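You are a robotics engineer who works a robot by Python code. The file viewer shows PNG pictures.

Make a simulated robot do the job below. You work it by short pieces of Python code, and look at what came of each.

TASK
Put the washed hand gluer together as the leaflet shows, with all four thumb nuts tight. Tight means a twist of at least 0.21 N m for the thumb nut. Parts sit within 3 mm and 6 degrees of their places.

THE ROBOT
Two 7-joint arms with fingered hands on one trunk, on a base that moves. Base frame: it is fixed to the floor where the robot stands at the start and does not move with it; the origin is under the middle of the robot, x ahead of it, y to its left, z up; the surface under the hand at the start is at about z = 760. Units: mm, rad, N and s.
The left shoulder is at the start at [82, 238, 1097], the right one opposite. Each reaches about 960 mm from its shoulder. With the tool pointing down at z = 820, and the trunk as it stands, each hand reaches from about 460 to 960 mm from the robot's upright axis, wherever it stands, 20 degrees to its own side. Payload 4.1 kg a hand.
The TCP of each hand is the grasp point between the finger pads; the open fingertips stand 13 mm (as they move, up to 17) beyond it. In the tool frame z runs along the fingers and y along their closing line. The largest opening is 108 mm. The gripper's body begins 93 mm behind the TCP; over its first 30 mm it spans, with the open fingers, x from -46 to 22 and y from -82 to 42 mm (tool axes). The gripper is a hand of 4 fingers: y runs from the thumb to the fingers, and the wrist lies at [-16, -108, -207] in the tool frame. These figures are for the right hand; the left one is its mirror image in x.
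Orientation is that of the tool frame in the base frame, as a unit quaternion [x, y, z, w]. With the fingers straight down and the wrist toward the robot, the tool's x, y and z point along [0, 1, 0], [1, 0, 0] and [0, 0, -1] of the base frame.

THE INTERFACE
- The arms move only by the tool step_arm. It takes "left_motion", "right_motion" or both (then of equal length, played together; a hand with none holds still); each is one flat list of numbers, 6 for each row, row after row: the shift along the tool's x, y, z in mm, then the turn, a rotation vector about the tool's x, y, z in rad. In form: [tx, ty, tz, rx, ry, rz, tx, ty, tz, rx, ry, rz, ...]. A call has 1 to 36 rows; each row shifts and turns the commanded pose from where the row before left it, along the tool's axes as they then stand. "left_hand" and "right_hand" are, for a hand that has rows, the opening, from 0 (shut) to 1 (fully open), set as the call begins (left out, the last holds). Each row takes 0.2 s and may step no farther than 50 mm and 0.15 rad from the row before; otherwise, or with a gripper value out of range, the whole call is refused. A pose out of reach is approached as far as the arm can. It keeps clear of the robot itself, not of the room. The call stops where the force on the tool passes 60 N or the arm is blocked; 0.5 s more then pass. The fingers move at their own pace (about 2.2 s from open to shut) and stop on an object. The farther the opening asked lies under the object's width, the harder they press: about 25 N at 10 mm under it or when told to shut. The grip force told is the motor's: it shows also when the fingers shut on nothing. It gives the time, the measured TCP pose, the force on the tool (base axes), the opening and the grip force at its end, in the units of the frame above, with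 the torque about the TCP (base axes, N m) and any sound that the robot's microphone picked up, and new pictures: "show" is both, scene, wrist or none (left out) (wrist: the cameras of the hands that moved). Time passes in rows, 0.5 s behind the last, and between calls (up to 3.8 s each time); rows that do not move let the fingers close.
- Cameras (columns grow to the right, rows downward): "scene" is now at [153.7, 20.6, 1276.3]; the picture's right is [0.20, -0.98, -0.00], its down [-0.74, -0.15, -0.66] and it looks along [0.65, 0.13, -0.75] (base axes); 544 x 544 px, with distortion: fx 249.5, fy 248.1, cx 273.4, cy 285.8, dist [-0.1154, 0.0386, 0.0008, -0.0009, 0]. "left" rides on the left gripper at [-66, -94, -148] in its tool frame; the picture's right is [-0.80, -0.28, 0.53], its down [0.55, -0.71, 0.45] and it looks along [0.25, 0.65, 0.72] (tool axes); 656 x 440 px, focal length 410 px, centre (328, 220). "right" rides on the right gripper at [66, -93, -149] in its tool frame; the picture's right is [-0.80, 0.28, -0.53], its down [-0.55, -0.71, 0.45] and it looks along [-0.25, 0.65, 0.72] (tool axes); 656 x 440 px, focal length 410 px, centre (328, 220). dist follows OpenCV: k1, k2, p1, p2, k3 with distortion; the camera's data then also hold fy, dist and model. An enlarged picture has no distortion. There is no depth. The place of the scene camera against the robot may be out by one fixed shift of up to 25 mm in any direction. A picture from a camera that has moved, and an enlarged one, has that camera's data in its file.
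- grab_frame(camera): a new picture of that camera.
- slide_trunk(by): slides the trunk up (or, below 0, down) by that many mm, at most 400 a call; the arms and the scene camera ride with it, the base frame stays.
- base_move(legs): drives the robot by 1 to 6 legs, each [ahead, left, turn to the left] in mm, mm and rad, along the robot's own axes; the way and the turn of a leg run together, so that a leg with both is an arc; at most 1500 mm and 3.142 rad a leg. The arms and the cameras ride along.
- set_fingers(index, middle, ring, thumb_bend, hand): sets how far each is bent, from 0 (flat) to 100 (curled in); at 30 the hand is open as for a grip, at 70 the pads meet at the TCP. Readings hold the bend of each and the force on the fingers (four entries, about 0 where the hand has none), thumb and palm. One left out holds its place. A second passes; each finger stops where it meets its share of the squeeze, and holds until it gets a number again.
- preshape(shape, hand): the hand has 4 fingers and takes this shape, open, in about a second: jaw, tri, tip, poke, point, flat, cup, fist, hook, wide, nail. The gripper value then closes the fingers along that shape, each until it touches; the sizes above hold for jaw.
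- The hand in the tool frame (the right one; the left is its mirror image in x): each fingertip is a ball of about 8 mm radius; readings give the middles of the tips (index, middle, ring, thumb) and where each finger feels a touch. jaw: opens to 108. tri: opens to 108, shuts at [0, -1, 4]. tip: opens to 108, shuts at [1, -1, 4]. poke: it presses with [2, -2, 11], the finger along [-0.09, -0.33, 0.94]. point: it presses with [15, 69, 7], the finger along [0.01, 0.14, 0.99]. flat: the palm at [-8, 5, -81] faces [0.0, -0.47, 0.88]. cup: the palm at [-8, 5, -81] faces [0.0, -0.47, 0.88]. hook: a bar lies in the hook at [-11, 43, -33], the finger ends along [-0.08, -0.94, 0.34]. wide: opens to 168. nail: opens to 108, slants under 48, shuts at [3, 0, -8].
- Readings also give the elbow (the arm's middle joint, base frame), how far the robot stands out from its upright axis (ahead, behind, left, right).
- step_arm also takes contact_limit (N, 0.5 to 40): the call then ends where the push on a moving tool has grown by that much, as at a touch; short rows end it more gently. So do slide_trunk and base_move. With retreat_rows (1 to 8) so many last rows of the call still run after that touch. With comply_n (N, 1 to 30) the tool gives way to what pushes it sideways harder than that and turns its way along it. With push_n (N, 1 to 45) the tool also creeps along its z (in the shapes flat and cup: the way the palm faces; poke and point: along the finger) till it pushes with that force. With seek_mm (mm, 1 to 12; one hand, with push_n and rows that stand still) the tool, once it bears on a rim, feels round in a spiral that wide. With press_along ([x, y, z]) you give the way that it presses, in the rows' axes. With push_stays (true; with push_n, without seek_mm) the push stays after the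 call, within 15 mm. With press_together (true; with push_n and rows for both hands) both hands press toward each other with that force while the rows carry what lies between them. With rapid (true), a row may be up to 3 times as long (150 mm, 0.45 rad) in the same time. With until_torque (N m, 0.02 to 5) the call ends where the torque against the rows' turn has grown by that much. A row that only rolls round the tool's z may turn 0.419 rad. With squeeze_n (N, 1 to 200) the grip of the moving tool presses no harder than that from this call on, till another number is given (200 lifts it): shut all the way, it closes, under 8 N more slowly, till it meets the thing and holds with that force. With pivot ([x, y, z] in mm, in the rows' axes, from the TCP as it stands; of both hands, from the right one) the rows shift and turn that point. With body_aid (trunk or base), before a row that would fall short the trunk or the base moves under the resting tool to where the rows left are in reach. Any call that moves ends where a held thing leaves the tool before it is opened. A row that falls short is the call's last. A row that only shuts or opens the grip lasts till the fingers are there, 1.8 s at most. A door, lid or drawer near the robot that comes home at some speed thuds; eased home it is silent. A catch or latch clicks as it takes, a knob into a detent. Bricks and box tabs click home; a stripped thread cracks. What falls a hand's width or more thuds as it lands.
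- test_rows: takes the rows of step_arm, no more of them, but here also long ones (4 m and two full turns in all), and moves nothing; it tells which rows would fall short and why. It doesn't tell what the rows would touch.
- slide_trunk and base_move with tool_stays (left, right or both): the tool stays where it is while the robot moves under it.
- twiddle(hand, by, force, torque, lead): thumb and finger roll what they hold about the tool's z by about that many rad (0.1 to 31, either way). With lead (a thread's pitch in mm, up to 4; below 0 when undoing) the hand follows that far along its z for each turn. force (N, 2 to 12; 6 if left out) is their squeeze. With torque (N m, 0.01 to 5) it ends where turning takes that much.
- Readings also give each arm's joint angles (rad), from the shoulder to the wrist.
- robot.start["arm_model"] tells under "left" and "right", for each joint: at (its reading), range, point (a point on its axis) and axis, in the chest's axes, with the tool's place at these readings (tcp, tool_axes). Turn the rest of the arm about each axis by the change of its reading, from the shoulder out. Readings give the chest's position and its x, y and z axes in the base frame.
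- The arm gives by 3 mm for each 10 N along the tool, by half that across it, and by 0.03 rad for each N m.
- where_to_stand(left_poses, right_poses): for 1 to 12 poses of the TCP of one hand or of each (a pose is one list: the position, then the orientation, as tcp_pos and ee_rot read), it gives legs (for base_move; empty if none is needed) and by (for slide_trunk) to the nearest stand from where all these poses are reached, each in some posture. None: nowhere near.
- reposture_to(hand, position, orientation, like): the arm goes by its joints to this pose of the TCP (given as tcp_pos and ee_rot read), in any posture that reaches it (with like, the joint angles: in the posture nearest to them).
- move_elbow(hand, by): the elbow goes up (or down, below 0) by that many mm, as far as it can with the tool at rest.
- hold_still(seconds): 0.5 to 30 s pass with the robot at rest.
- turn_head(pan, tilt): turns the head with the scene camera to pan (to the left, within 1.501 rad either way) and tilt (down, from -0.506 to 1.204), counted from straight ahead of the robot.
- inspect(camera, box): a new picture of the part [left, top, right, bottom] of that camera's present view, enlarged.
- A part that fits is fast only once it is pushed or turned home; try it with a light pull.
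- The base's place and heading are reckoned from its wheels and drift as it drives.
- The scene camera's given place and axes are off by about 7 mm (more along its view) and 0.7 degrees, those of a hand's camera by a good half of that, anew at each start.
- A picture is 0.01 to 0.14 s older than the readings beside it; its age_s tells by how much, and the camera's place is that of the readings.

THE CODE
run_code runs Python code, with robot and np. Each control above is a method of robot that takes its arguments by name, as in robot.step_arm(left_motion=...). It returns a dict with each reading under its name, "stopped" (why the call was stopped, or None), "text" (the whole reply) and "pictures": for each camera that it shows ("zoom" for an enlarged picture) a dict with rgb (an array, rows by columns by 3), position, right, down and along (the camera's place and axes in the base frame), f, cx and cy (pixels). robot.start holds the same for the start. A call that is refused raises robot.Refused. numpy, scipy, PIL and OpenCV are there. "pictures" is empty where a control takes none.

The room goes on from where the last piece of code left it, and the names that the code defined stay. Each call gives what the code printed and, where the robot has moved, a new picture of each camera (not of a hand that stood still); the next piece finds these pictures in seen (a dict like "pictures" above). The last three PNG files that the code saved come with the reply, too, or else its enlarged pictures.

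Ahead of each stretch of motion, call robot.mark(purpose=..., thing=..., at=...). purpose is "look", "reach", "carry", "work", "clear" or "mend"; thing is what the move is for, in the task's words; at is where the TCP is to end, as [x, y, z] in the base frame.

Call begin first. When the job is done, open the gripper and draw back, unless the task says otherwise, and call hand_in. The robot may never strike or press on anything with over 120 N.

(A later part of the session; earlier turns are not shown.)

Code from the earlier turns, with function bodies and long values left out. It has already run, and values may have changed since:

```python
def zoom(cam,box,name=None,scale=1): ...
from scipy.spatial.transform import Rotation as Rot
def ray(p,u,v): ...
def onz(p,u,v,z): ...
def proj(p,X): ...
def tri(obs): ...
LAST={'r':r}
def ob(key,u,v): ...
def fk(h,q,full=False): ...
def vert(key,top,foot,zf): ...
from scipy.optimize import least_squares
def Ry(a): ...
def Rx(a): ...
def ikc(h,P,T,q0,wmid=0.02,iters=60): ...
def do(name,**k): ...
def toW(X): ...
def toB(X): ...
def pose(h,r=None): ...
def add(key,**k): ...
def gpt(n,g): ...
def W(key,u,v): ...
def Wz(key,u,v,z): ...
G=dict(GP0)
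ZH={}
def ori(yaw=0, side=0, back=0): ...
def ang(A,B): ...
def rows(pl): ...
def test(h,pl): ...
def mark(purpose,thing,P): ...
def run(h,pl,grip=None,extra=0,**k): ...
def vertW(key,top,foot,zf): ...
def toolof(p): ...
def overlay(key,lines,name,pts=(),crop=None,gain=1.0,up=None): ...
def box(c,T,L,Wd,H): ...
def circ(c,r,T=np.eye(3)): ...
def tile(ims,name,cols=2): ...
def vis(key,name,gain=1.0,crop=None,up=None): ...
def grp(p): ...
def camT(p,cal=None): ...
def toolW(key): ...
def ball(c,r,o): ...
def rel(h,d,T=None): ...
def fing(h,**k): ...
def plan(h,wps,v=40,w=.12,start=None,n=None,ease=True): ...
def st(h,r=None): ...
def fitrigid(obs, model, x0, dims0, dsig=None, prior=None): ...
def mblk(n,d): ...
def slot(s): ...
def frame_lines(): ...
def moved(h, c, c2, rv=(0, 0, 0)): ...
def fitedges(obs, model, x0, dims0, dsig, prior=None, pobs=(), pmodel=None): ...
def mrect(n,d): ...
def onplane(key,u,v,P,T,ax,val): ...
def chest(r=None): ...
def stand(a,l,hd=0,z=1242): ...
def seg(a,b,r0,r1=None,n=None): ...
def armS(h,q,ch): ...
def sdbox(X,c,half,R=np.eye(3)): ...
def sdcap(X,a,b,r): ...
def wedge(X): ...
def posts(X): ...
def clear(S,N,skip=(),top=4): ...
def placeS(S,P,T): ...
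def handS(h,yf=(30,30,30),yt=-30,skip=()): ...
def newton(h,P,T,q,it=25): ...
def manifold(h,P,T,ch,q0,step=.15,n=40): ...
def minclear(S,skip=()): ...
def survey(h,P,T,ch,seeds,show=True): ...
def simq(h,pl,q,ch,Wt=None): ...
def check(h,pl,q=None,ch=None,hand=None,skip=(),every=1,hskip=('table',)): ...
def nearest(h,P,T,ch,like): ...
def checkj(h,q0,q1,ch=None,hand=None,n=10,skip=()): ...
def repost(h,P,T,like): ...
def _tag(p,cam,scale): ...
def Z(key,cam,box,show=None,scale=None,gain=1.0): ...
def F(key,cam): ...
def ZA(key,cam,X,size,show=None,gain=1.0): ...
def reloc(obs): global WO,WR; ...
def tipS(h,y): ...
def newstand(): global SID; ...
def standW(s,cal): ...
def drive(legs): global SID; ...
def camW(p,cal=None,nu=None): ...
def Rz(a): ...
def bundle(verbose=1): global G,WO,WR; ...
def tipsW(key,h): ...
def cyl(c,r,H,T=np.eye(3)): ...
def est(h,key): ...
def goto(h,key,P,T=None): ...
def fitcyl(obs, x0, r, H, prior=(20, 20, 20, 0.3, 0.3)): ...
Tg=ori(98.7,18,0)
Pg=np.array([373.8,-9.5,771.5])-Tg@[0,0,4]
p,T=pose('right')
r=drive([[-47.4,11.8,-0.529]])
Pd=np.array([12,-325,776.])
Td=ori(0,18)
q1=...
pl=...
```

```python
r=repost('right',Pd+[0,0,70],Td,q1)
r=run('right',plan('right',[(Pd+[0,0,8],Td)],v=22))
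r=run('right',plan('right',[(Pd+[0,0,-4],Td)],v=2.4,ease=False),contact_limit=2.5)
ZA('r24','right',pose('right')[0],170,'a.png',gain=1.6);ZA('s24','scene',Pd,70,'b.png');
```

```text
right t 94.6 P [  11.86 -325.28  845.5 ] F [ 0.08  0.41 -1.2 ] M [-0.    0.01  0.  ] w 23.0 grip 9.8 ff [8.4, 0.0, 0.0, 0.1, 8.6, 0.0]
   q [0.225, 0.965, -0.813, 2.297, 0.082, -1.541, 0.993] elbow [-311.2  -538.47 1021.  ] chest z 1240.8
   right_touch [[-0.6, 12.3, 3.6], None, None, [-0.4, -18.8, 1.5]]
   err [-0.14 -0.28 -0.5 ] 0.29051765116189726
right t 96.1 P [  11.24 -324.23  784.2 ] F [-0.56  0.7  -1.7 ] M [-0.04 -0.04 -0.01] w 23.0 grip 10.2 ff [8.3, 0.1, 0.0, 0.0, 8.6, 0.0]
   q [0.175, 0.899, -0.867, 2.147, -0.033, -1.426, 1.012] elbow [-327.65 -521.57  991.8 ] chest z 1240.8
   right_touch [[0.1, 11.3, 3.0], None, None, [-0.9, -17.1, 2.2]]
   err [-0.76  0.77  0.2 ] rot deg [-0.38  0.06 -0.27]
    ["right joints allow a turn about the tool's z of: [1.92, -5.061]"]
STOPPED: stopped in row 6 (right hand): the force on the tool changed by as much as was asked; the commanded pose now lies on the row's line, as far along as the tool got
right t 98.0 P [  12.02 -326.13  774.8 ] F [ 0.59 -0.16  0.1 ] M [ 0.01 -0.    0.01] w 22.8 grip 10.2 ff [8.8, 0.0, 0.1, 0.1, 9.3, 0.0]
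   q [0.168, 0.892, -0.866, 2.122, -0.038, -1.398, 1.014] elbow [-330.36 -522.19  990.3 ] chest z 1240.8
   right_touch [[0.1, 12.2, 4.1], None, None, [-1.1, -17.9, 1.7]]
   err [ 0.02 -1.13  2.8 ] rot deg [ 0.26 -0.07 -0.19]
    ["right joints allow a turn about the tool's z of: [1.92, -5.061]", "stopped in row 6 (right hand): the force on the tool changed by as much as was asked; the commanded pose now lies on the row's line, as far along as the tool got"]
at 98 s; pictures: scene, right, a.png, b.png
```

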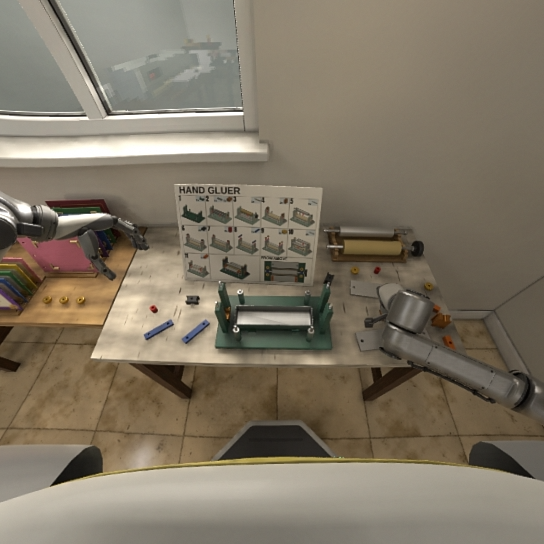

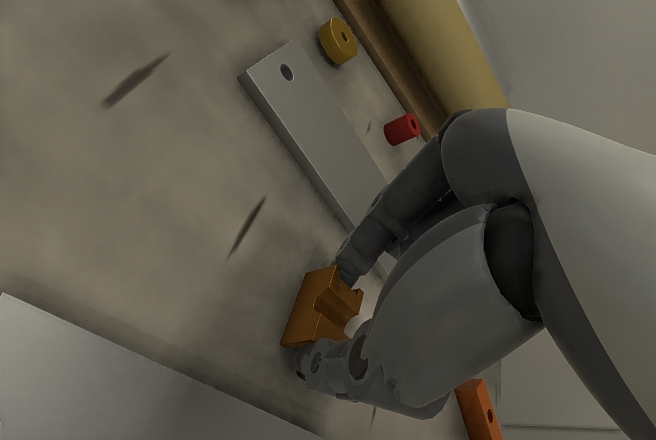

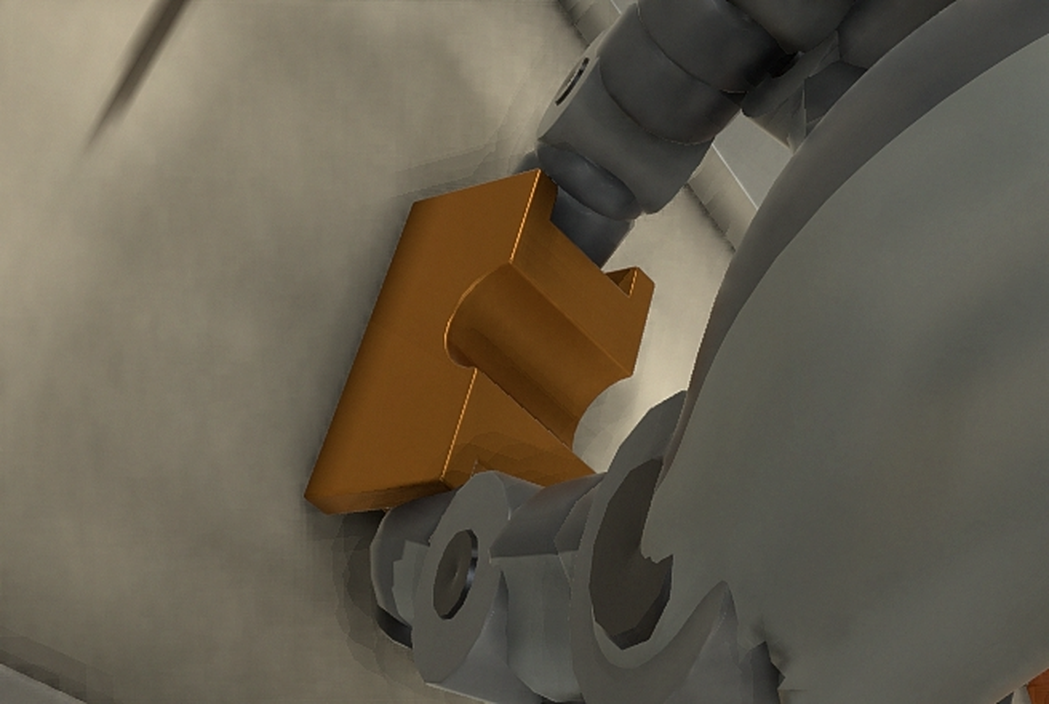

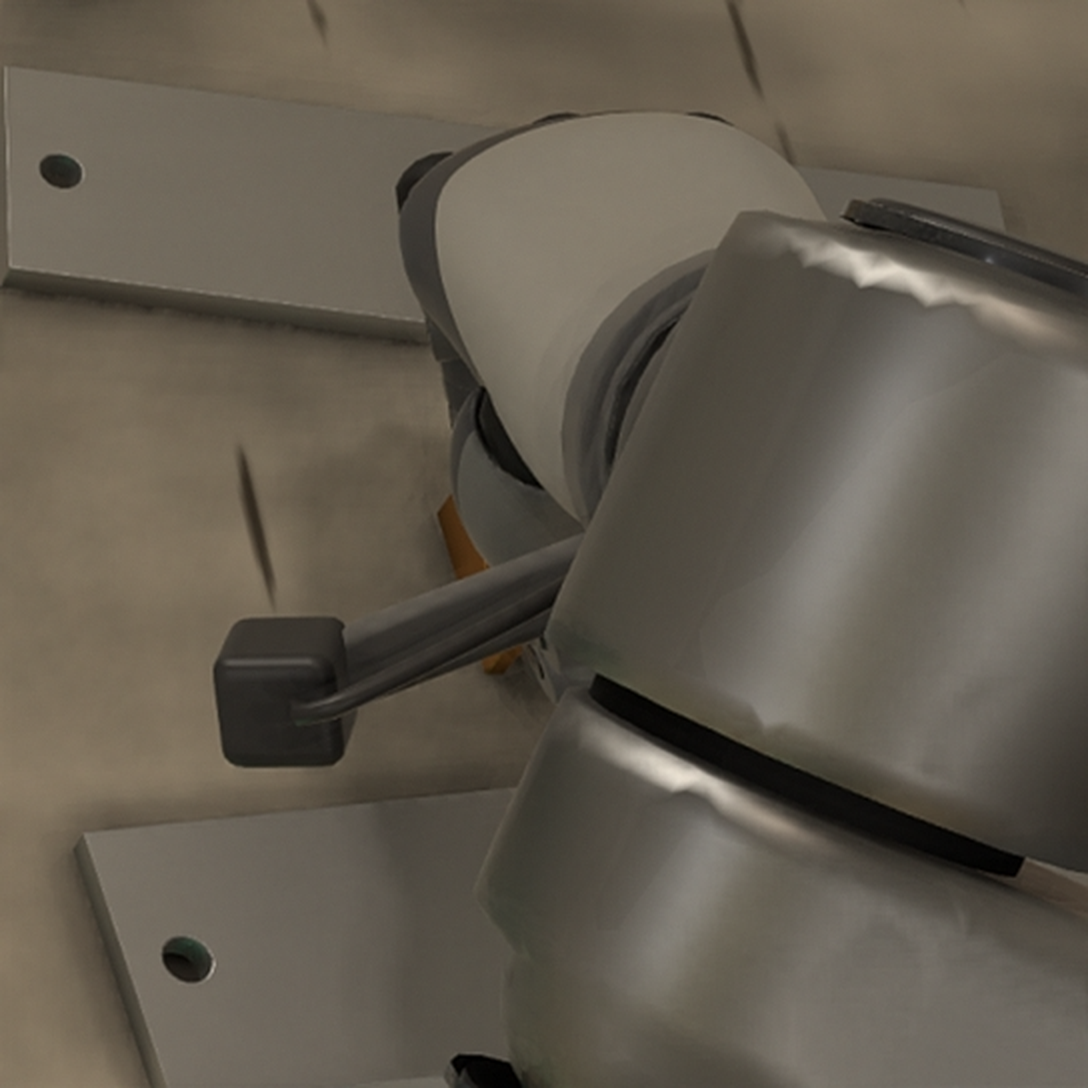

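```python
p,T=pose('right');Tq=ori(90,-12)
mark('reach','second low bearing block',(8,-327,777))
pl=[(p,T)]*3+plan('right',[(p+[0,0,28],None,14),((8,-327,815),ori(30,8)),((8,-327,815),Tq)],w=.14)
r=run('right',pl,grip=0.46)
r=do('preshape',shape='jaw',hand='right')
ZA('r25','right',(8,-327,770),150,'a.png',gain=1.6);ZA('s25','scene',(8,-327,770),60,'b.png');
```

```text
right t 103.3 P [   7.96 -325.14  815.8 ] F [ 0.14 -0.17 -1.  ] M [-0.02 -0.05  0.01] w 50.5 grip 0.0 ff [0.0, 0.0, 0.1, 0.0, 0.0, 0.0]
   q [0.745, 1.237, -1.089, 1.778, 2.014, -1.045, -1.093] elbow [-213.59 -569.84 1165.6 ] chest z 1241.2
   err [-0.04  1.86  0.8 ] rot deg [ 0.16 -0.04  0.19]
    ["right joints allow a turn about the tool's z of: [3.316, -2.443]"]
at 104 s; pictures: scene, right, a.png, b.png
```

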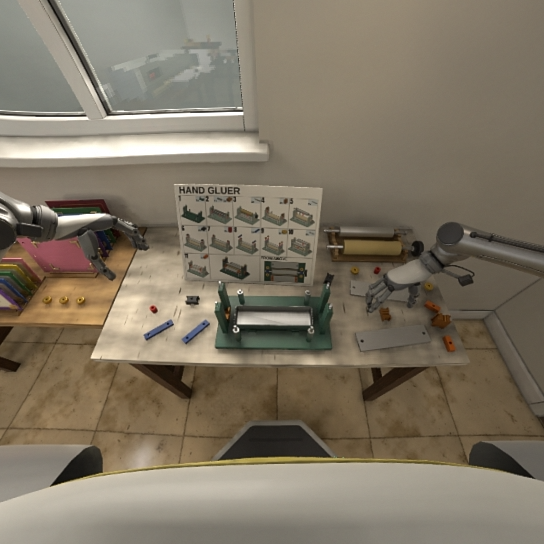

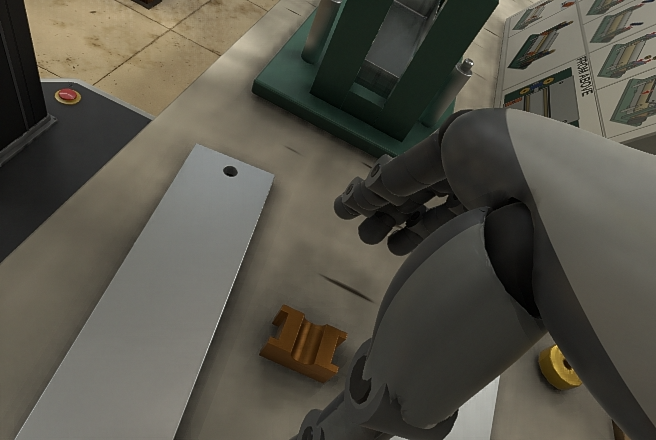

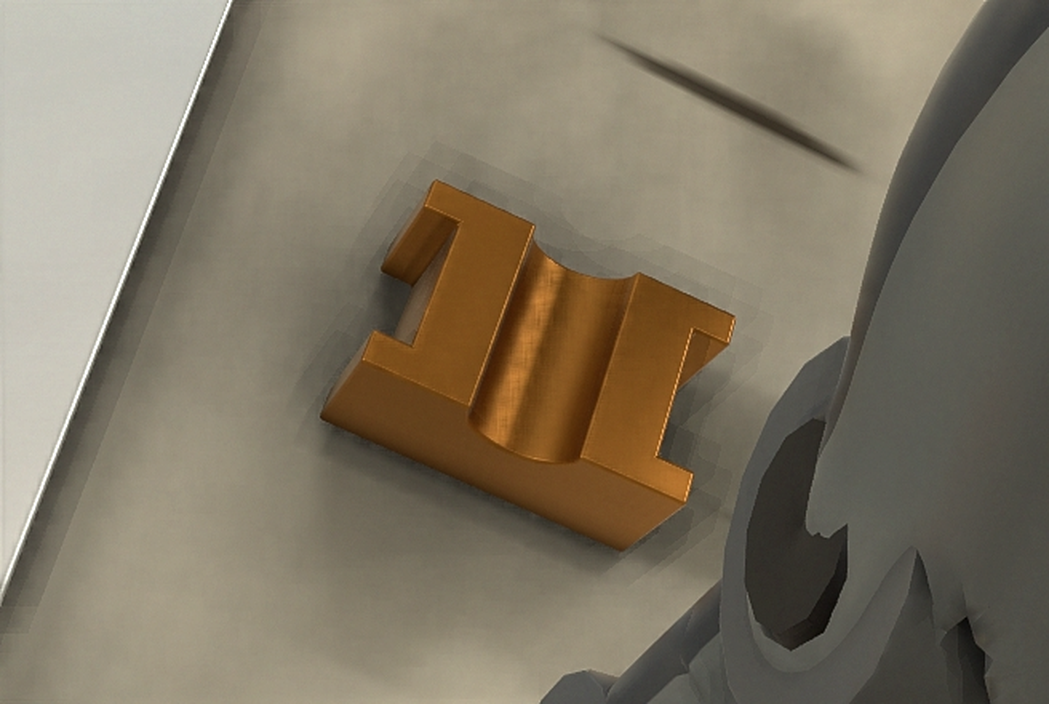

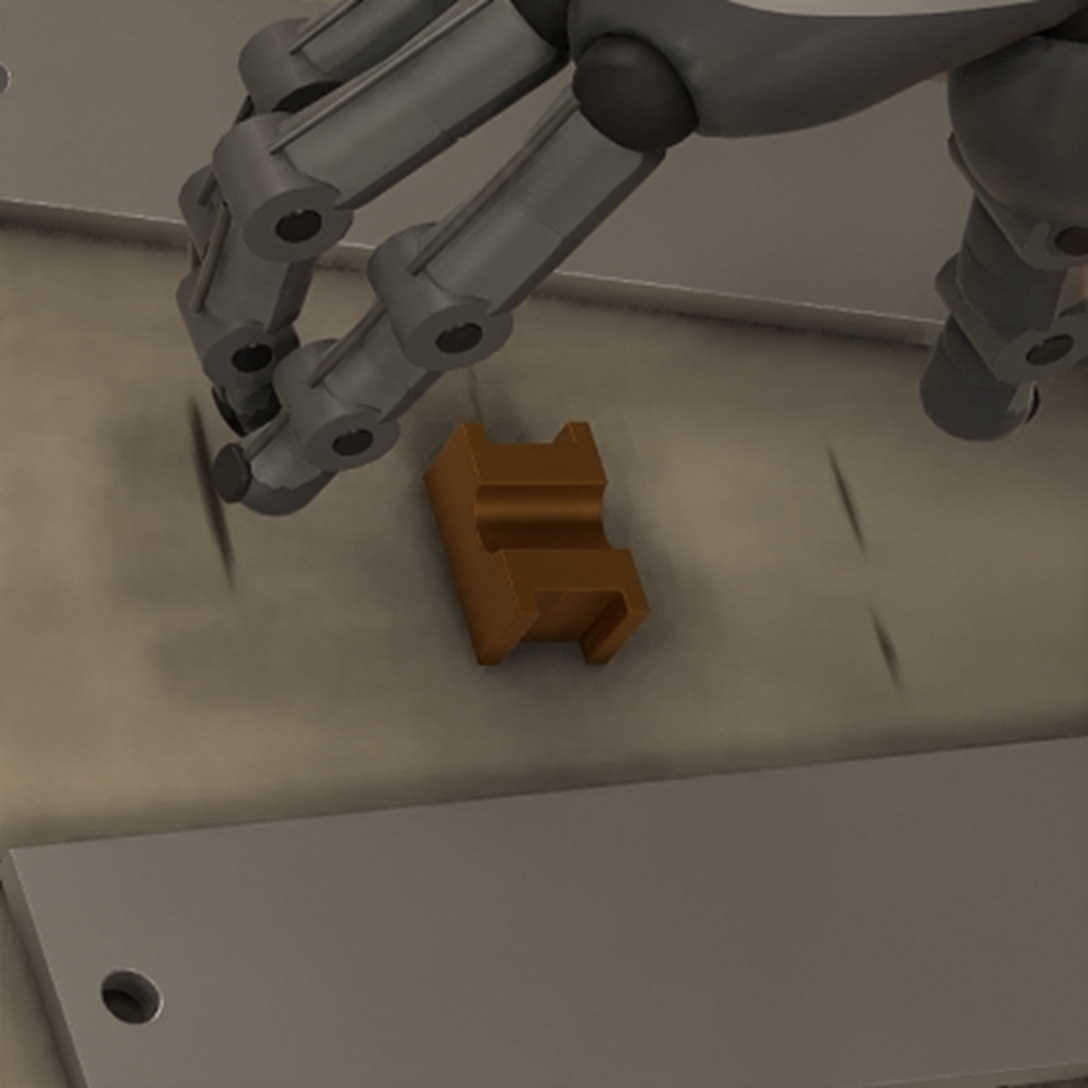

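```python
def obs_(key,**k):return [(key,n,u,v) for n,(u,v) in k.items()]
o=obs_('s25',BLt=(464,423),BRt=(586,422),FLt=(521,612),FRt=(651,610),FLb=(480,665),FRb=(604,664),BLb=(425,475))+obs_('r25',FLt=(434,180),BLt=(737,317),BRt=(686,504),FRt=(361,359),FRb=(320,417),BRb=(622,551))
for k,n,u,v in o:add(k,**{'low2n'+n:(u,v)})
for n in('FLb','FRb','BLb','BRb'):ZH['low2n'+n]=0
add('s25',p2a=(132,996));bundle(1)
x=fitrigid(o,mblk,[8,-327,760,0,0,0],[37,22.4,20],1,prior=[20,20,.5,.002,.002,.3])
Tq=ori(90+np.degrees(x[5]),-12);Pq=np.array([x[0],x[1],777.])-Tq@[0,-2.5,5]*[1,1,0];print(Pq,est('right','r25'))
g=goto('right','r25',Pq,Tq)
r=run('right',plan('right',[(g[0]+[0,0,22],Tq,10),(g[0],Tq,8)]),grip=0.38,extra=3)
r=fing('right',index=72,middle=72,thumb_bend=72)
ZA('r26','right',Pq,150,'a.png',gain=1.6);
```

```text
d3 [-1.    0.45 -3.59] +- [0.66 0.87 1.36]
{'gx': -12.2, 'gy': 7.9, 'gyaw': -0.0082, 'zb': 775.3, 'sz': 918.0} rms 0.26
pos [   9.92 -326.24  760.05] rot deg [ 0.01 -0.01  0.7 ] dims [37.56 21.96 19.4 ] 
  sd [0.11 0.1  0.25] [0.11 0.11 0.24] res [0.24 0.33 0.07 0.33 0.04 0.25 0.35 0.14 0.18 0.13 0.18 0.02 0.08]
[  10.93 -323.73  777.  ] [   8.59 -325.46  815.45]
right t 106.5 P [  10.48 -324.63  777.1 ] F [ 0.52 -0.79  0.4 ] M [-0.   -0.01  0.01] w 42.8 grip 0.1 ff [0.1, 0.0, 0.0, 0.1, 0.1, 0.0]
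   q [0.724, 1.169, -1.124, 1.689, 1.993, -1.023, -1.148] elbow [-203.93 -558.72 1145.4 ] chest z 1243.1
   err [-0.02 -1.7  -0.25] rot deg [ 0.07 -0.02 -0.4 ]
    ["right joints allow a turn about the tool's z of: [3.316, -2.443]"]
right t 107.8 P [  10.58 -324.89  777.4 ] F [ 0.44 -0.97  0.9 ] M [ 0.03  0.01 -0.01] w 22.0 grip 5.6 ff [2.0, 3.4, 0.0, 0.1, 6.2, 0.1]
   q [0.724, 1.169, -1.124, 1.689, 1.993, -1.023, -1.148] elbow [-203.93 -558.72 1145.4 ] chest z 1243.1
   right_touch [[11.3, 16.4, 6.1], [-9.2, 16.6, 5.8], None, [-0.5, -7.1, 3.0]]
   bend [58.0, 59.0, 55.0, 67.0] tips [[10.9, 21.8, 5.8], [-9.3, 21.6, 4.9], [-26.7, 27.2, 0.1], [0.4, -12.9, 3.2]]
at 108 s; pictures: scene, right, a.png
```

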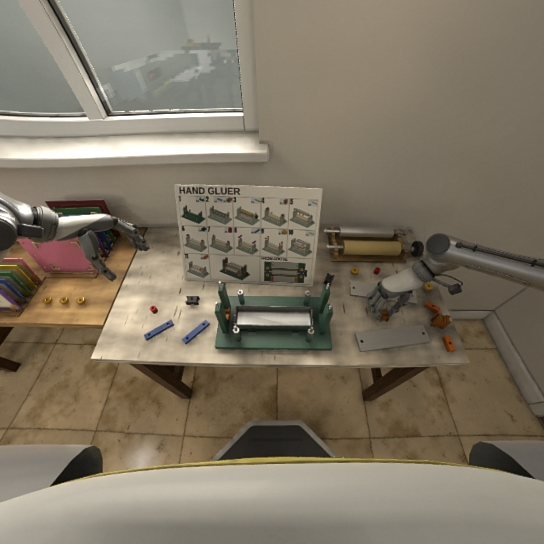

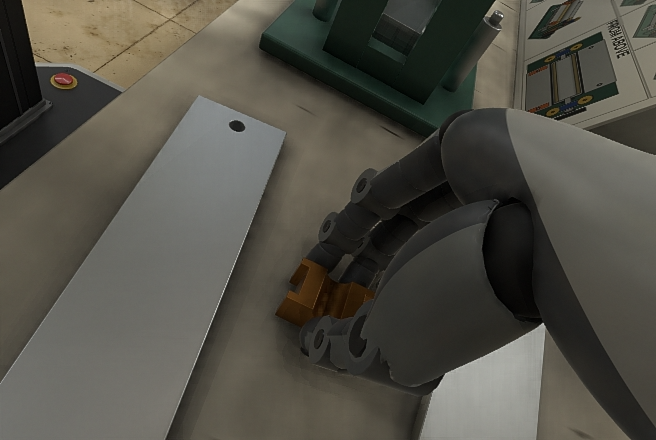

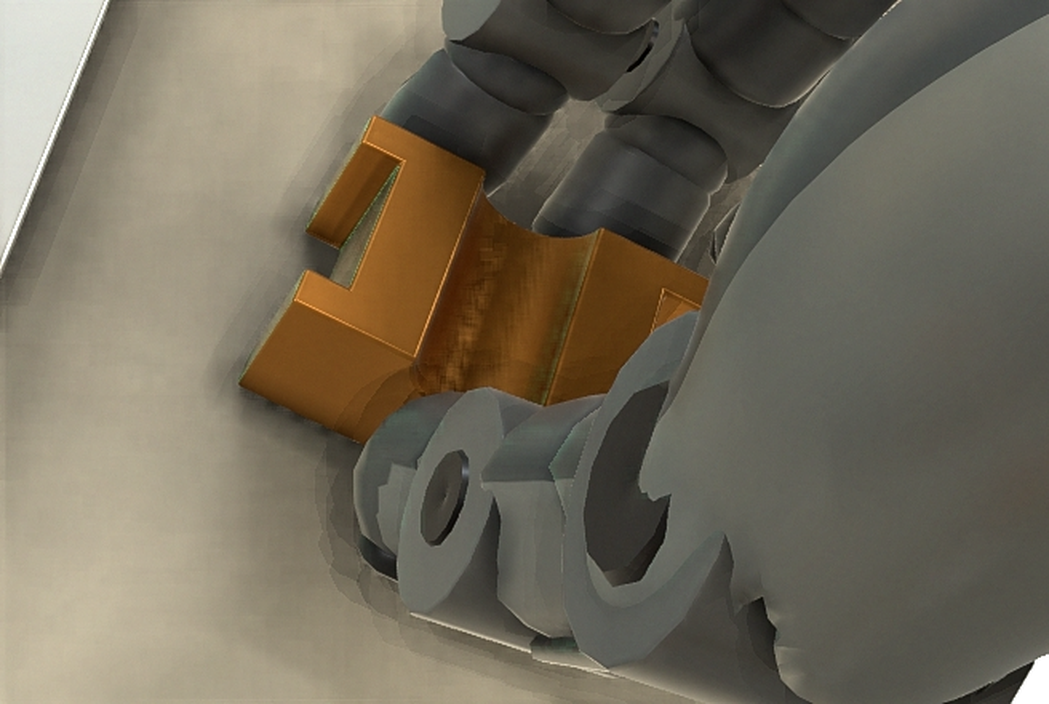

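```python
sR=slot('R');Ti=ori(90+np.degrees(G['gyaw']),-12);Ph=np.array([sR[0]+1,sR[1]-4.7,922.]);p,T=pose('right')
pl=plan('right',[(p+[0,5,45],None,22),((0,-270,915),Ti),(Ph+[0,-30,32],None),(Ph+[0,0,22],None,14),(Ph,None,12)])
print(np.array([q for q,_ in pl[-7:]]))
mark('carry','second low bearing block',Ph-[0,0,87])
r=run('right',pl,extra=1)
ZA('r27','right',Ph+[-15,0,-15],200,'a.png',gain=1.7);ZA('s27','scene',Ph+[0,15,-45],75,'b.png',gain=1.2);
```

```text
[[ -12.03 -174.05  953.3 ]
 [ -12.31 -157.71  953.8 ]
 [ -12.31 -144.6   951.42]
 [ -12.31 -132.59  945.94]
 [ -12.31 -131.7   934.58]
 [ -12.31 -131.7   926.  ]
 [ -12.31 -131.7   922.  ]]
right t 111.1 P [ -12.47 -128.47  921.2 ] F [-0.66 -0.25 -1.4 ] M [ 0.01 -0.   -0.03] w 21.8 grip 7.0 ff [2.8, 4.2, 0.0, 0.0, 6.9, 0.0]
   q [1.011, 1.101, -1.161, 2.168, 1.766, -0.942, -0.386] elbow [-139.94 -521.42 1184.8 ] chest z 1235.0
   right_touch [[11.3, 16.7, 6.7], [-7.5, 16.4, 5.9], None, [0.2, -5.5, 3.9]]
   err [-0.16  3.24 -0.8 ] rot deg [-0.31  0.05  0.45]
    ["right joints allow a turn about the tool's z of: [2.793, -3.142]"]
at 111 s; pictures: scene, right, a.png, b.png
```

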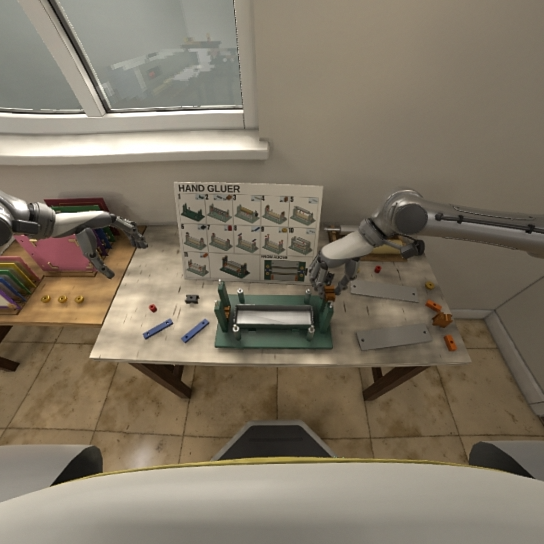

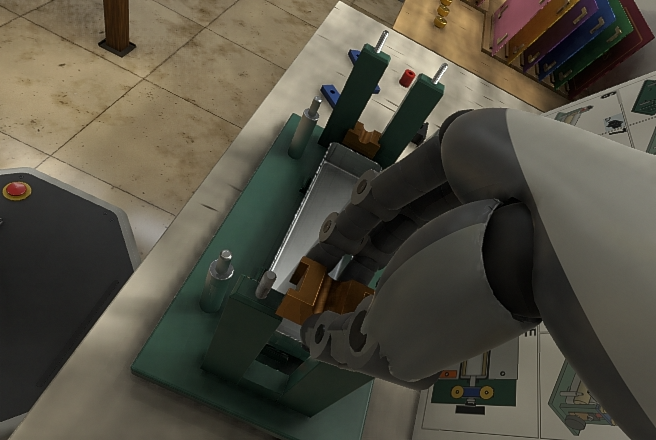

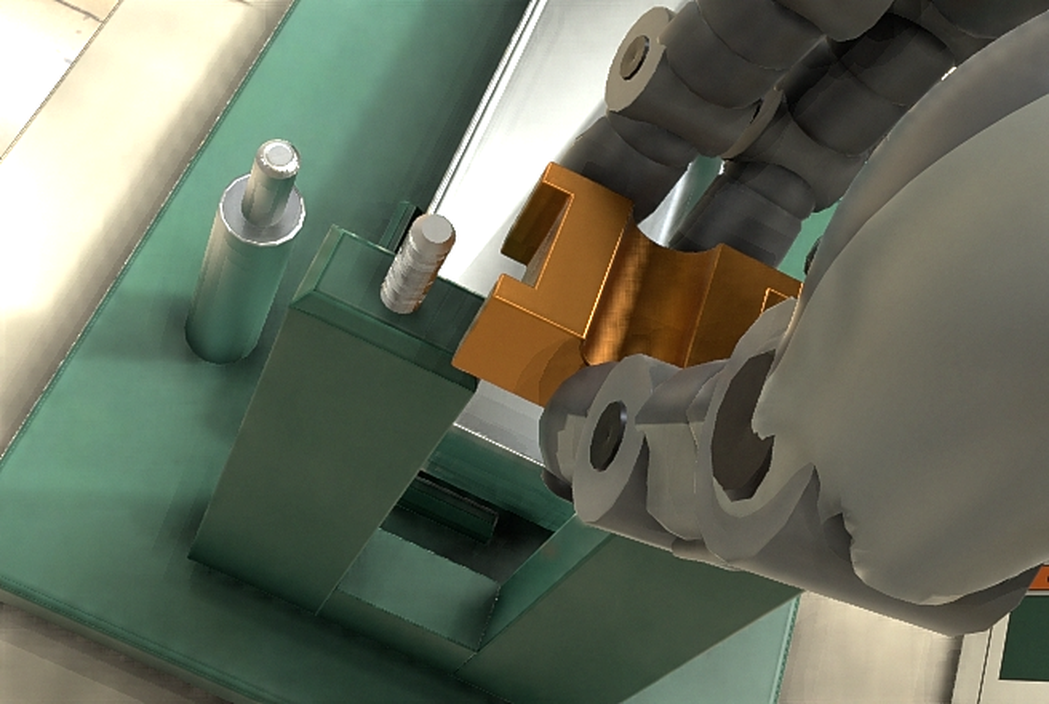

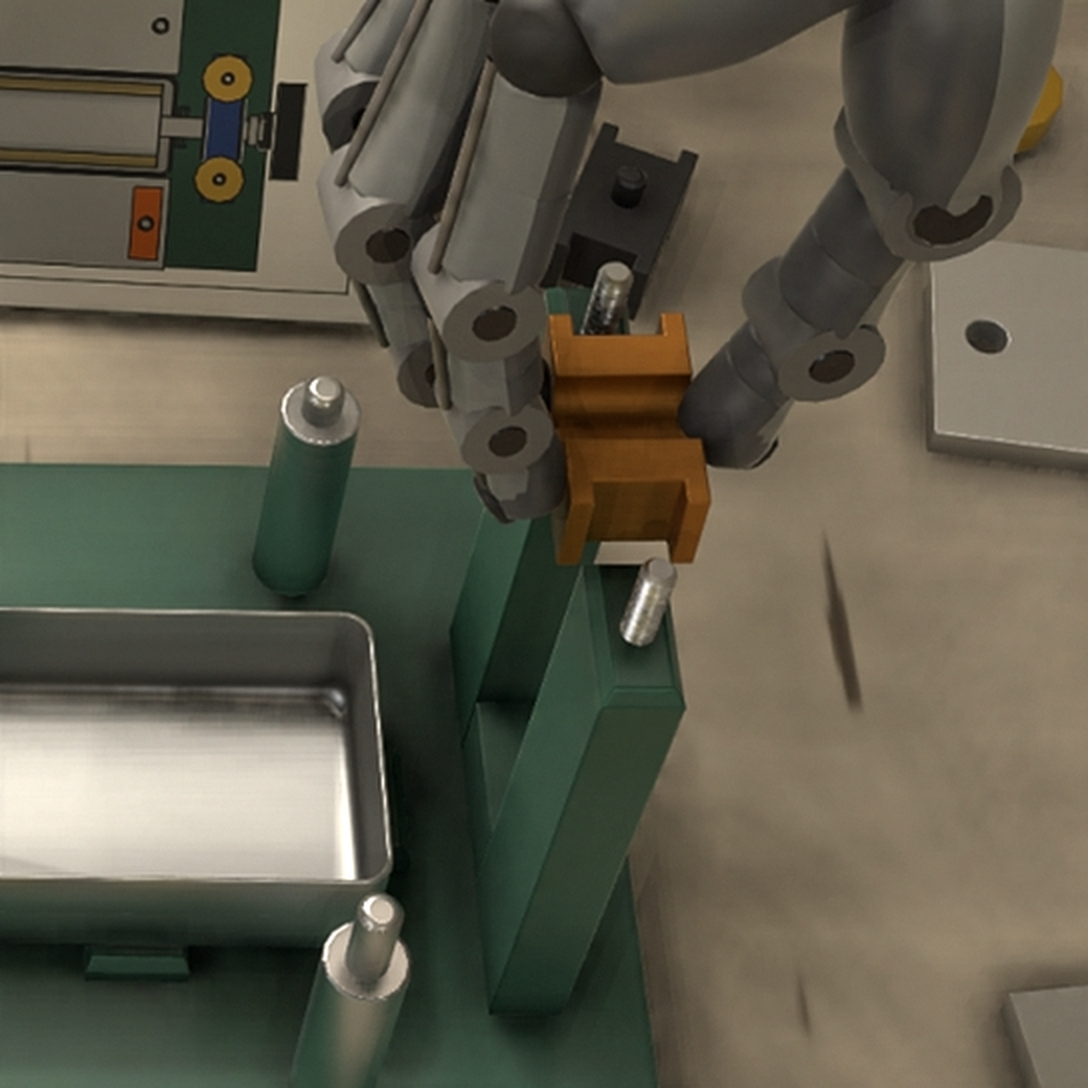

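```python
Z('r27b','right',[280,10,500,170],'a.png',gain=1.5)
add('r27',stud_RF=(437,228),pin_RF=(280,155),pcham_RFo=(290,305),picham_RFo=(475,392),pcham_RFi=(332,225),pfoot_RFo=(187,557),pifoot_RFo=(317,614),pifoot_RBo=(452,675),bridge_RBo=(475,650),bridge_RBi=(498,584))
add('s27',stud_RB=(617,272),stud_RF=(660,569),pin_RB=(324,388),pin_RF=(379,908),pcham_RFo=(686,709),pcham_RFi=(601,708),pfoot_RFi=(490,1013),pfoot_RBi=(450,631),bridge_RBi=(477,701),p1a=(987,336),blackR=(630,177))
bundle(1)
o=obs_('s27',BLt=(548,315),BRt=(684,314),FLt=(568,505),FRt=(712,505),FLb=(556,563),FRb=(695,562))+obs_('r27',FLt=(550,162),FRt=(494,294),FRb=(451,365),FLb=(500,252))
x=fitrigid(o,mblk,[-13,-127,904,0,0,0],[37.5,22,19.6],.4)
print(slot('R'),toolW('r27')[0])
Lb=box(x[:3],Rot.from_rotvec(x[3:6]).as_matrix(),*x[6:])+frame_lines()
overlay('r27',Lb,'b.png',gain=1.5);
```

```text
d3 [-0.81  0.43 -3.75] +- [0.56 0.73 1.18]
{'gx': -12.4, 'gy': 7.7, 'gyaw': -0.0082, 'zb': 775.5, 'sz': 918.2} rms 0.26
pos [ -14.55 -126.27  903.28] rot deg [-5.87 -1.8  -1.62] dims [37.41 22.3  19.76] 
  sd [0.17 0.19 0.31] [0.59 0.63 0.38] res [0.34 0.3  0.18 0.8  0.84 0.21 0.35 0.25 0.72 1.36]
[ -13.52 -127.21] [ -12.31 -130.65  920.8 ]
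at 111 s; pictures: a.png, b.png
```

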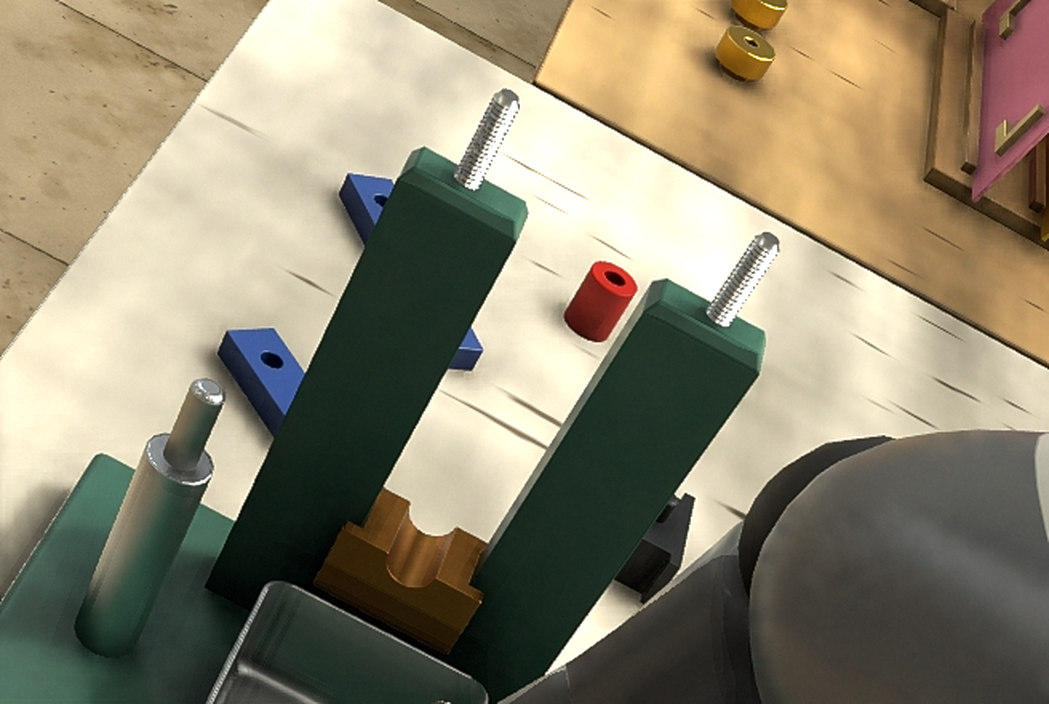

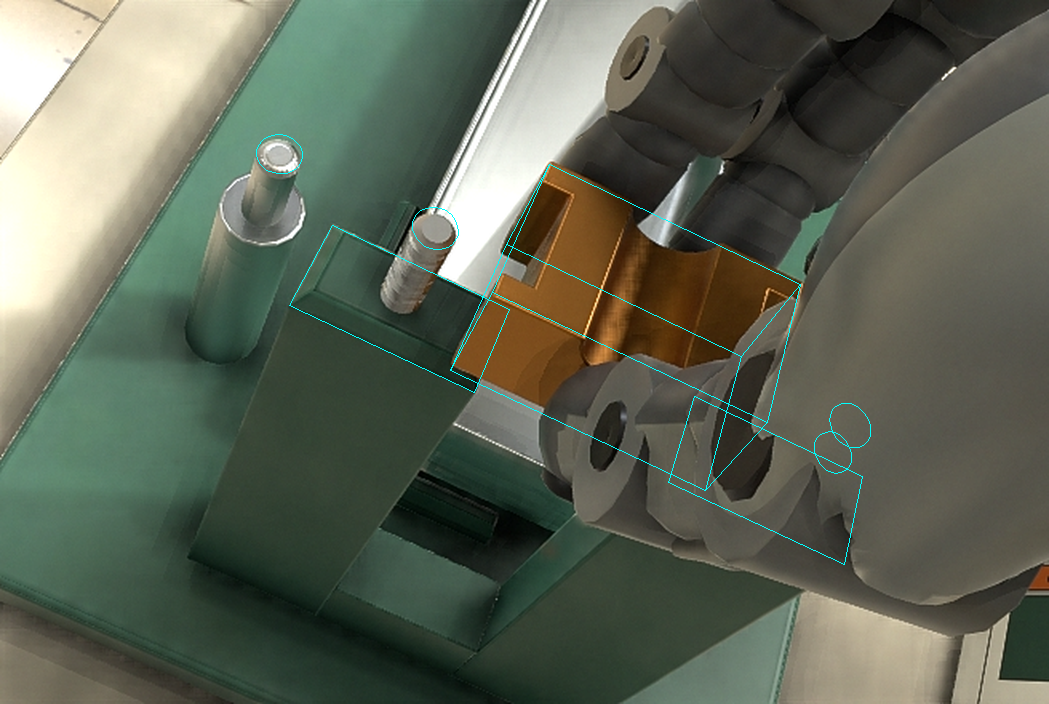

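```python
add('r27b',stud_LF=(508,96),stud_LB=(769,238),pin_LF=(208,389),red1=(614,278),b2a=(271,359),picham_LFi=(517,243),pcham_LBi=(759,373),picham_LBi=(643,312),pcham_LFi=(396,181),pfoot_LFi=(206,588))
bundle(1)
x=fitrigid(o[:-1],mblk,[-13,-127,904,0,0,0],[37.5,22,19.6],.4)
print(slot('R'),toolW('r27')[0])
Lb=box(x[:3],Rot.from_rotvec(x[3:6]).as_matrix(),*x[6:])+frame_lines()
overlay('r27',Lb,'a.png',gain=1.5);overlay('s27',Lb,'b.png',gain=1.2);
```

```text
d3 [-0.83  0.3  -3.46] +- [0.56 0.72 1.12]
{'gx': -12.4, 'gy': 7.8, 'gyaw': -0.0081, 'zb': 775.5, 'sz': 918.3} rms 0.26
pos [ -14.69 -125.61  904.06] rot deg [-4.01 -1.45 -1.24] dims [37.4  22.59 19.22] 
  sd [0.19 0.23 0.34] [0.69 0.69 0.4 ] res [0.13 0.15 0.18 0.55 0.22 0.25 0.13 0.33 0.16]
[ -13.52 -127.18] [ -12.38 -130.57  920.76]
at 111 s; pictures: a.png, b.png
```

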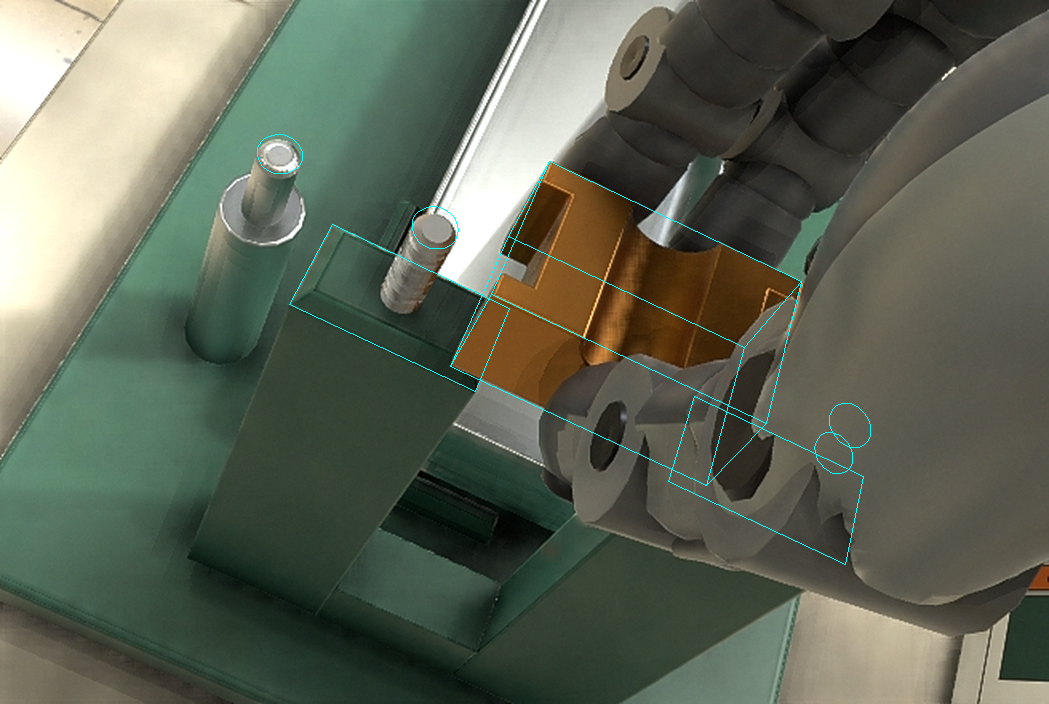

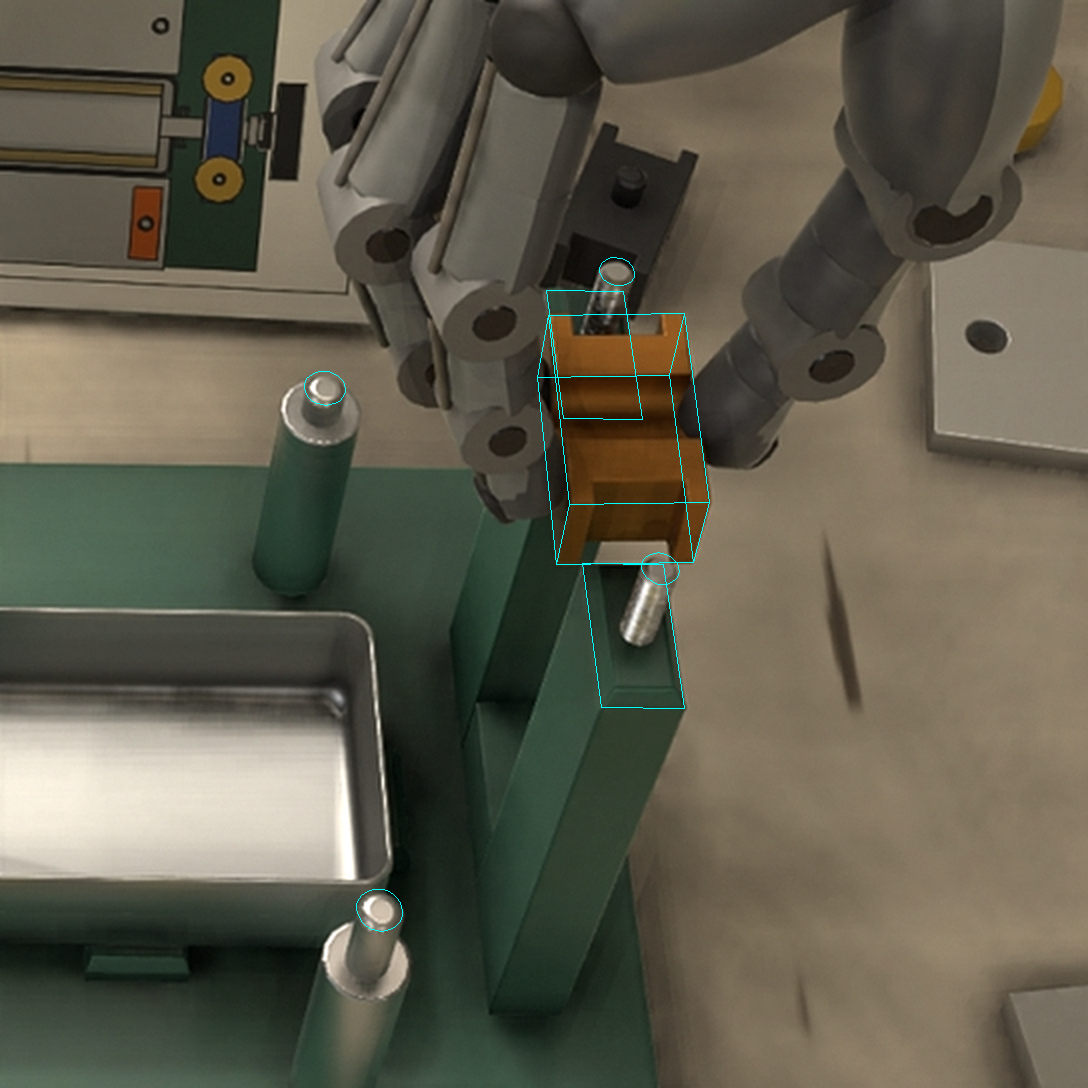

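```python
sR=slot('R');c=x[:3].copy();rv=(2.8,1.2,0.8)
A=moved('right',c,[*sR,900],rv);B=moved('right',c,[*sR,887],rv);C=moved('right',c,[sR[0],sR[1]-.3,826],rv);D=moved('right',c,[sR[0],sR[1]-.3,812],rv)
r=run('right',plan('right',[(*A,3),(*B,3),(*C,5),(*D,2.5)],ease=False),contact_limit=3)
ZA('r28','right',pose('right')[0]+[-15,0,-15],200,'a.png',gain=1.7);
```

```text
STOPPED: stopped in row 23 (right hand): the force on the tool changed by as much as was asked; the commanded pose now lies on the row's line, as far along as the tool got
right t 116.1 P [ -10.27 -131.58  839.4 ] F [ 0.56  0.73 -0.7 ] M [-0.07  0.03  0.02] w 21.9 grip 7.4 ff [2.6, 3.9, 0.0, 0.1, 6.9, 1.2]
   q [0.881, 1.018, -1.19, 2.026, 1.742, -0.892, -0.557] elbow [-144.92 -511.32 1132.  ] chest z 1234.9
   right_touch [[11.0, 17.7, 5.4], [-8.0, 15.8, 4.7], None, [-0.1, -6.5, 3.5]]
   err [ 0.44 -0.35 10.48] rot deg [-0.11  0.12 -0.33]
    ["right joints allow a turn about the tool's z of: [2.967, -2.967]", "stopped in row 23 (right hand): the force on the tool changed by as much as was asked; the commanded pose now lies on the row's line, as far along as the tool got"]
at 116 s; pictures: scene, right, a.png
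```

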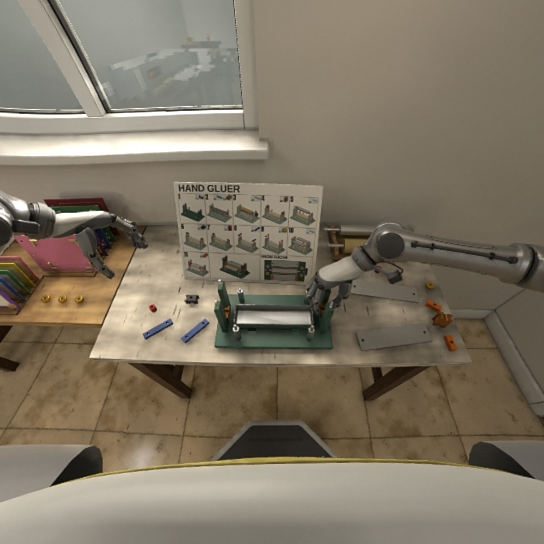

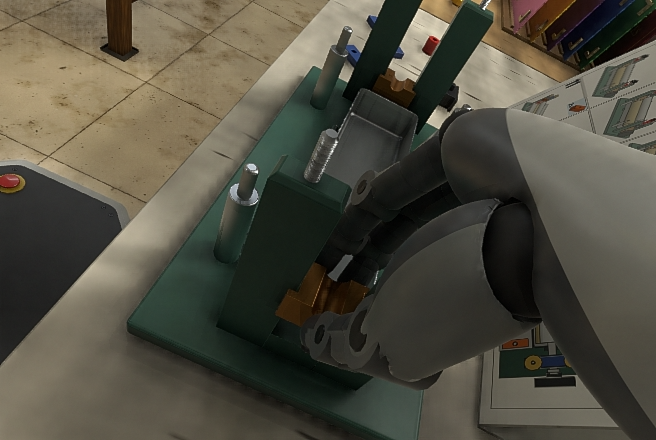

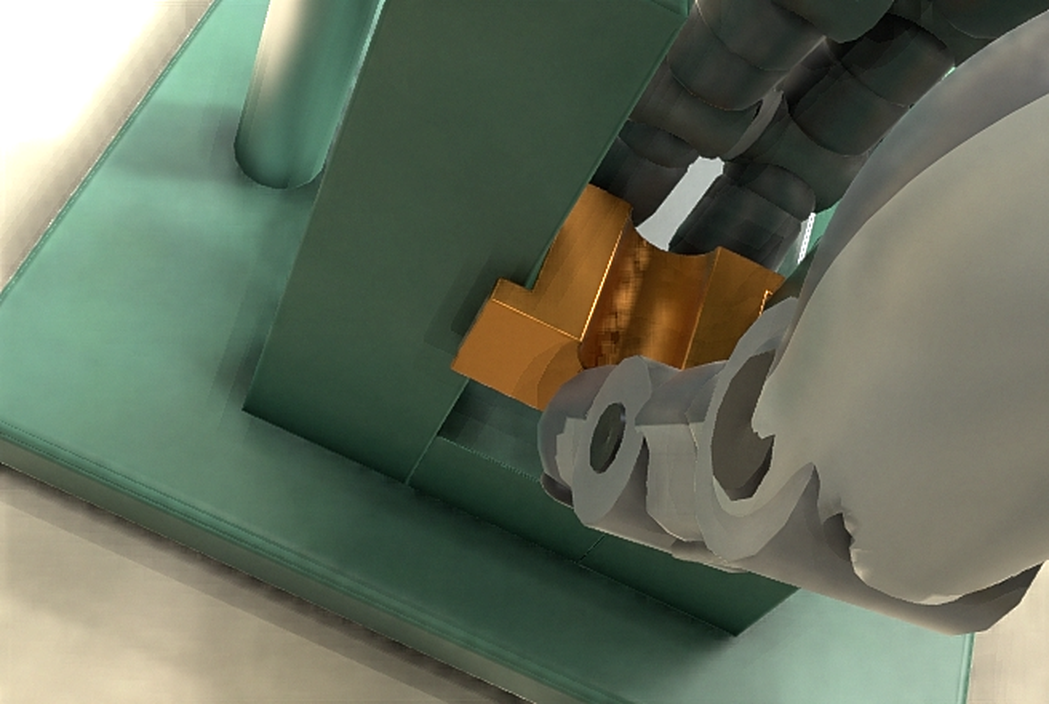

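```python
mark('clear','second low bearing block',(-12,-131,950))
r=run('right',[pose('right')],grip=0.42,extra=3)
ZA('r29','right',pose('right')[0]+[-15,0,-15],200)
overlay('r29',box([*slot('R'),G['bz']],Rz(G['gyaw']),37.4,22.3,19.6),'a.png',gain=1.6)
def fitaxis(obs,x0,radii,rs=.5):
    # x: a,z at l=l0 ; da/dl ; dz/dl ; obs (key,radius index,pts)
    RR=[(ray(*W(k,u,v)),i) for k,i,uv in obs for u,v in uv];l0=x0[1]
    def ax(x):d=np.array([x[2],1,x[3]]);return np.array([x[0],l0,x[1]]),d/np.linalg.norm(d)
    def res(x):
        c,a=ax(x);o=[]
        for (p,d),i in RR:n=np.cross(d,a);o.append((abs((c-p)@n)/np.linalg.norm(n)-x[4+i])/.3)
        return np.r_[o,(x[4:]-radii)/rs,x[2:4]/.1]
    s=least_squares(res,np.r_[x0[0],x0[2],0,0,radii]);c,a=ax(s.x);sd=np.sqrt(np.diag(np.linalg.inv(s.jac.T@s.jac)))
    print('axis',c,'yaw,tilt deg',np.degrees([-s.x[2],s.x[3]]),'radii',s.x[4:],'sd',sd[:2],np.degrees(sd[2:4]),'res',s.fun[:len(RR)]*.3);return c,a
def along(c,a,key,u,v):
    p,d=ray(*W(key,u,v));t=np.linalg.lstsq(np.c_[a,-d],p-c,rcond=None)[0];return t[0]
cy,ay=fitaxis([('s3_roll',0,[(300,442),(700,442),(300,570),(700,570)]),('s3_roll',1,[(130,491),(130,521),(800,490),(800,522)]),('r3_roll',0,[(550,381),(850,552),(480,512),(770,665)]),('r16b',0,[(869,160),(885,400),(966,140),(990,355)])],[253,-322,806],[23,6],2)
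print('yellow along',[round(along(cy,ay,'s3_roll',u,v),1) for u,v in[(77,504),(91,485),(232,442),(735,442),(862,484),(872,484),(902,432),(945,432)]])
cs,as_=fitaxis([('s3_roll',0,[(250,320),(650,320),(250,408),(650,408)]),('r3_roll',0,[(625,213),(950,400),(580,293),(920,490)]),('r16a',0,[(866,540),(893,700)])],[333,-322,806],[17],2)
print('silver along',[round(along(cs,as_,'s3_roll',u,v),1) for u,v in[(54,361),(69,342),(195,320),(680,320),(797,342),(808,342)]])
```

```text
right t 118.2 P [ -10.22 -131.71  839.4 ] F [-0.09  0.04  0.8 ] M [-0.08 -0.02  0.03] w 44.4 grip 0.1 ff [0.0, 0.0, 0.0, 0.1, 0.0, 1.7]
   q [0.88, 1.018, -1.19, 2.026, 1.742, -0.892, -0.559] elbow [-147.88 -512.5  1131.4 ] chest z 1235.0
   err [ 0.05 -0.13  0.  ] rot deg [0. 0. 0.]
    ["right joints allow a turn about the tool's z of: [2.967, -2.967]"]
axis [ 259.06 -322.    800.04] yaw,tilt deg [-0.95 -0.21] radii [24.53  5.97] sd [0.22 0.24] [0.18 0.19] res [-0.23  0.04  0.5   0.18 -0.57  0.2   0.3   0.08  0.48 -0.48 -0.2  -0.34 -0.13 -0.32  0.92 -0.38]
yellow along [np.float64(148.2), np.float64(143.0), np.float64(89.0), np.float64(-105.9), np.float64(-156.8), np.float64(-160.7), np.float64(-170.0), np.float64(-186.6)]
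axis [ 342.21 -322.    797.64] yaw,tilt deg [-0.58 -0.26] radii [17.94] sd [0.28 0.33] [0.19 0.23] res [ 0.23 -0.34 -0.63 -0.07 -0.61  1.09 -0.18  0.91 -0.39 -0.  ]
silver along [np.float64(146.7), np.float64(140.9), np.float64(89.4), np.float64(-110.0), np.float64(-159.2), np.float64(-163.7)]
at 118 s; pictures: scene, right, a.png
```

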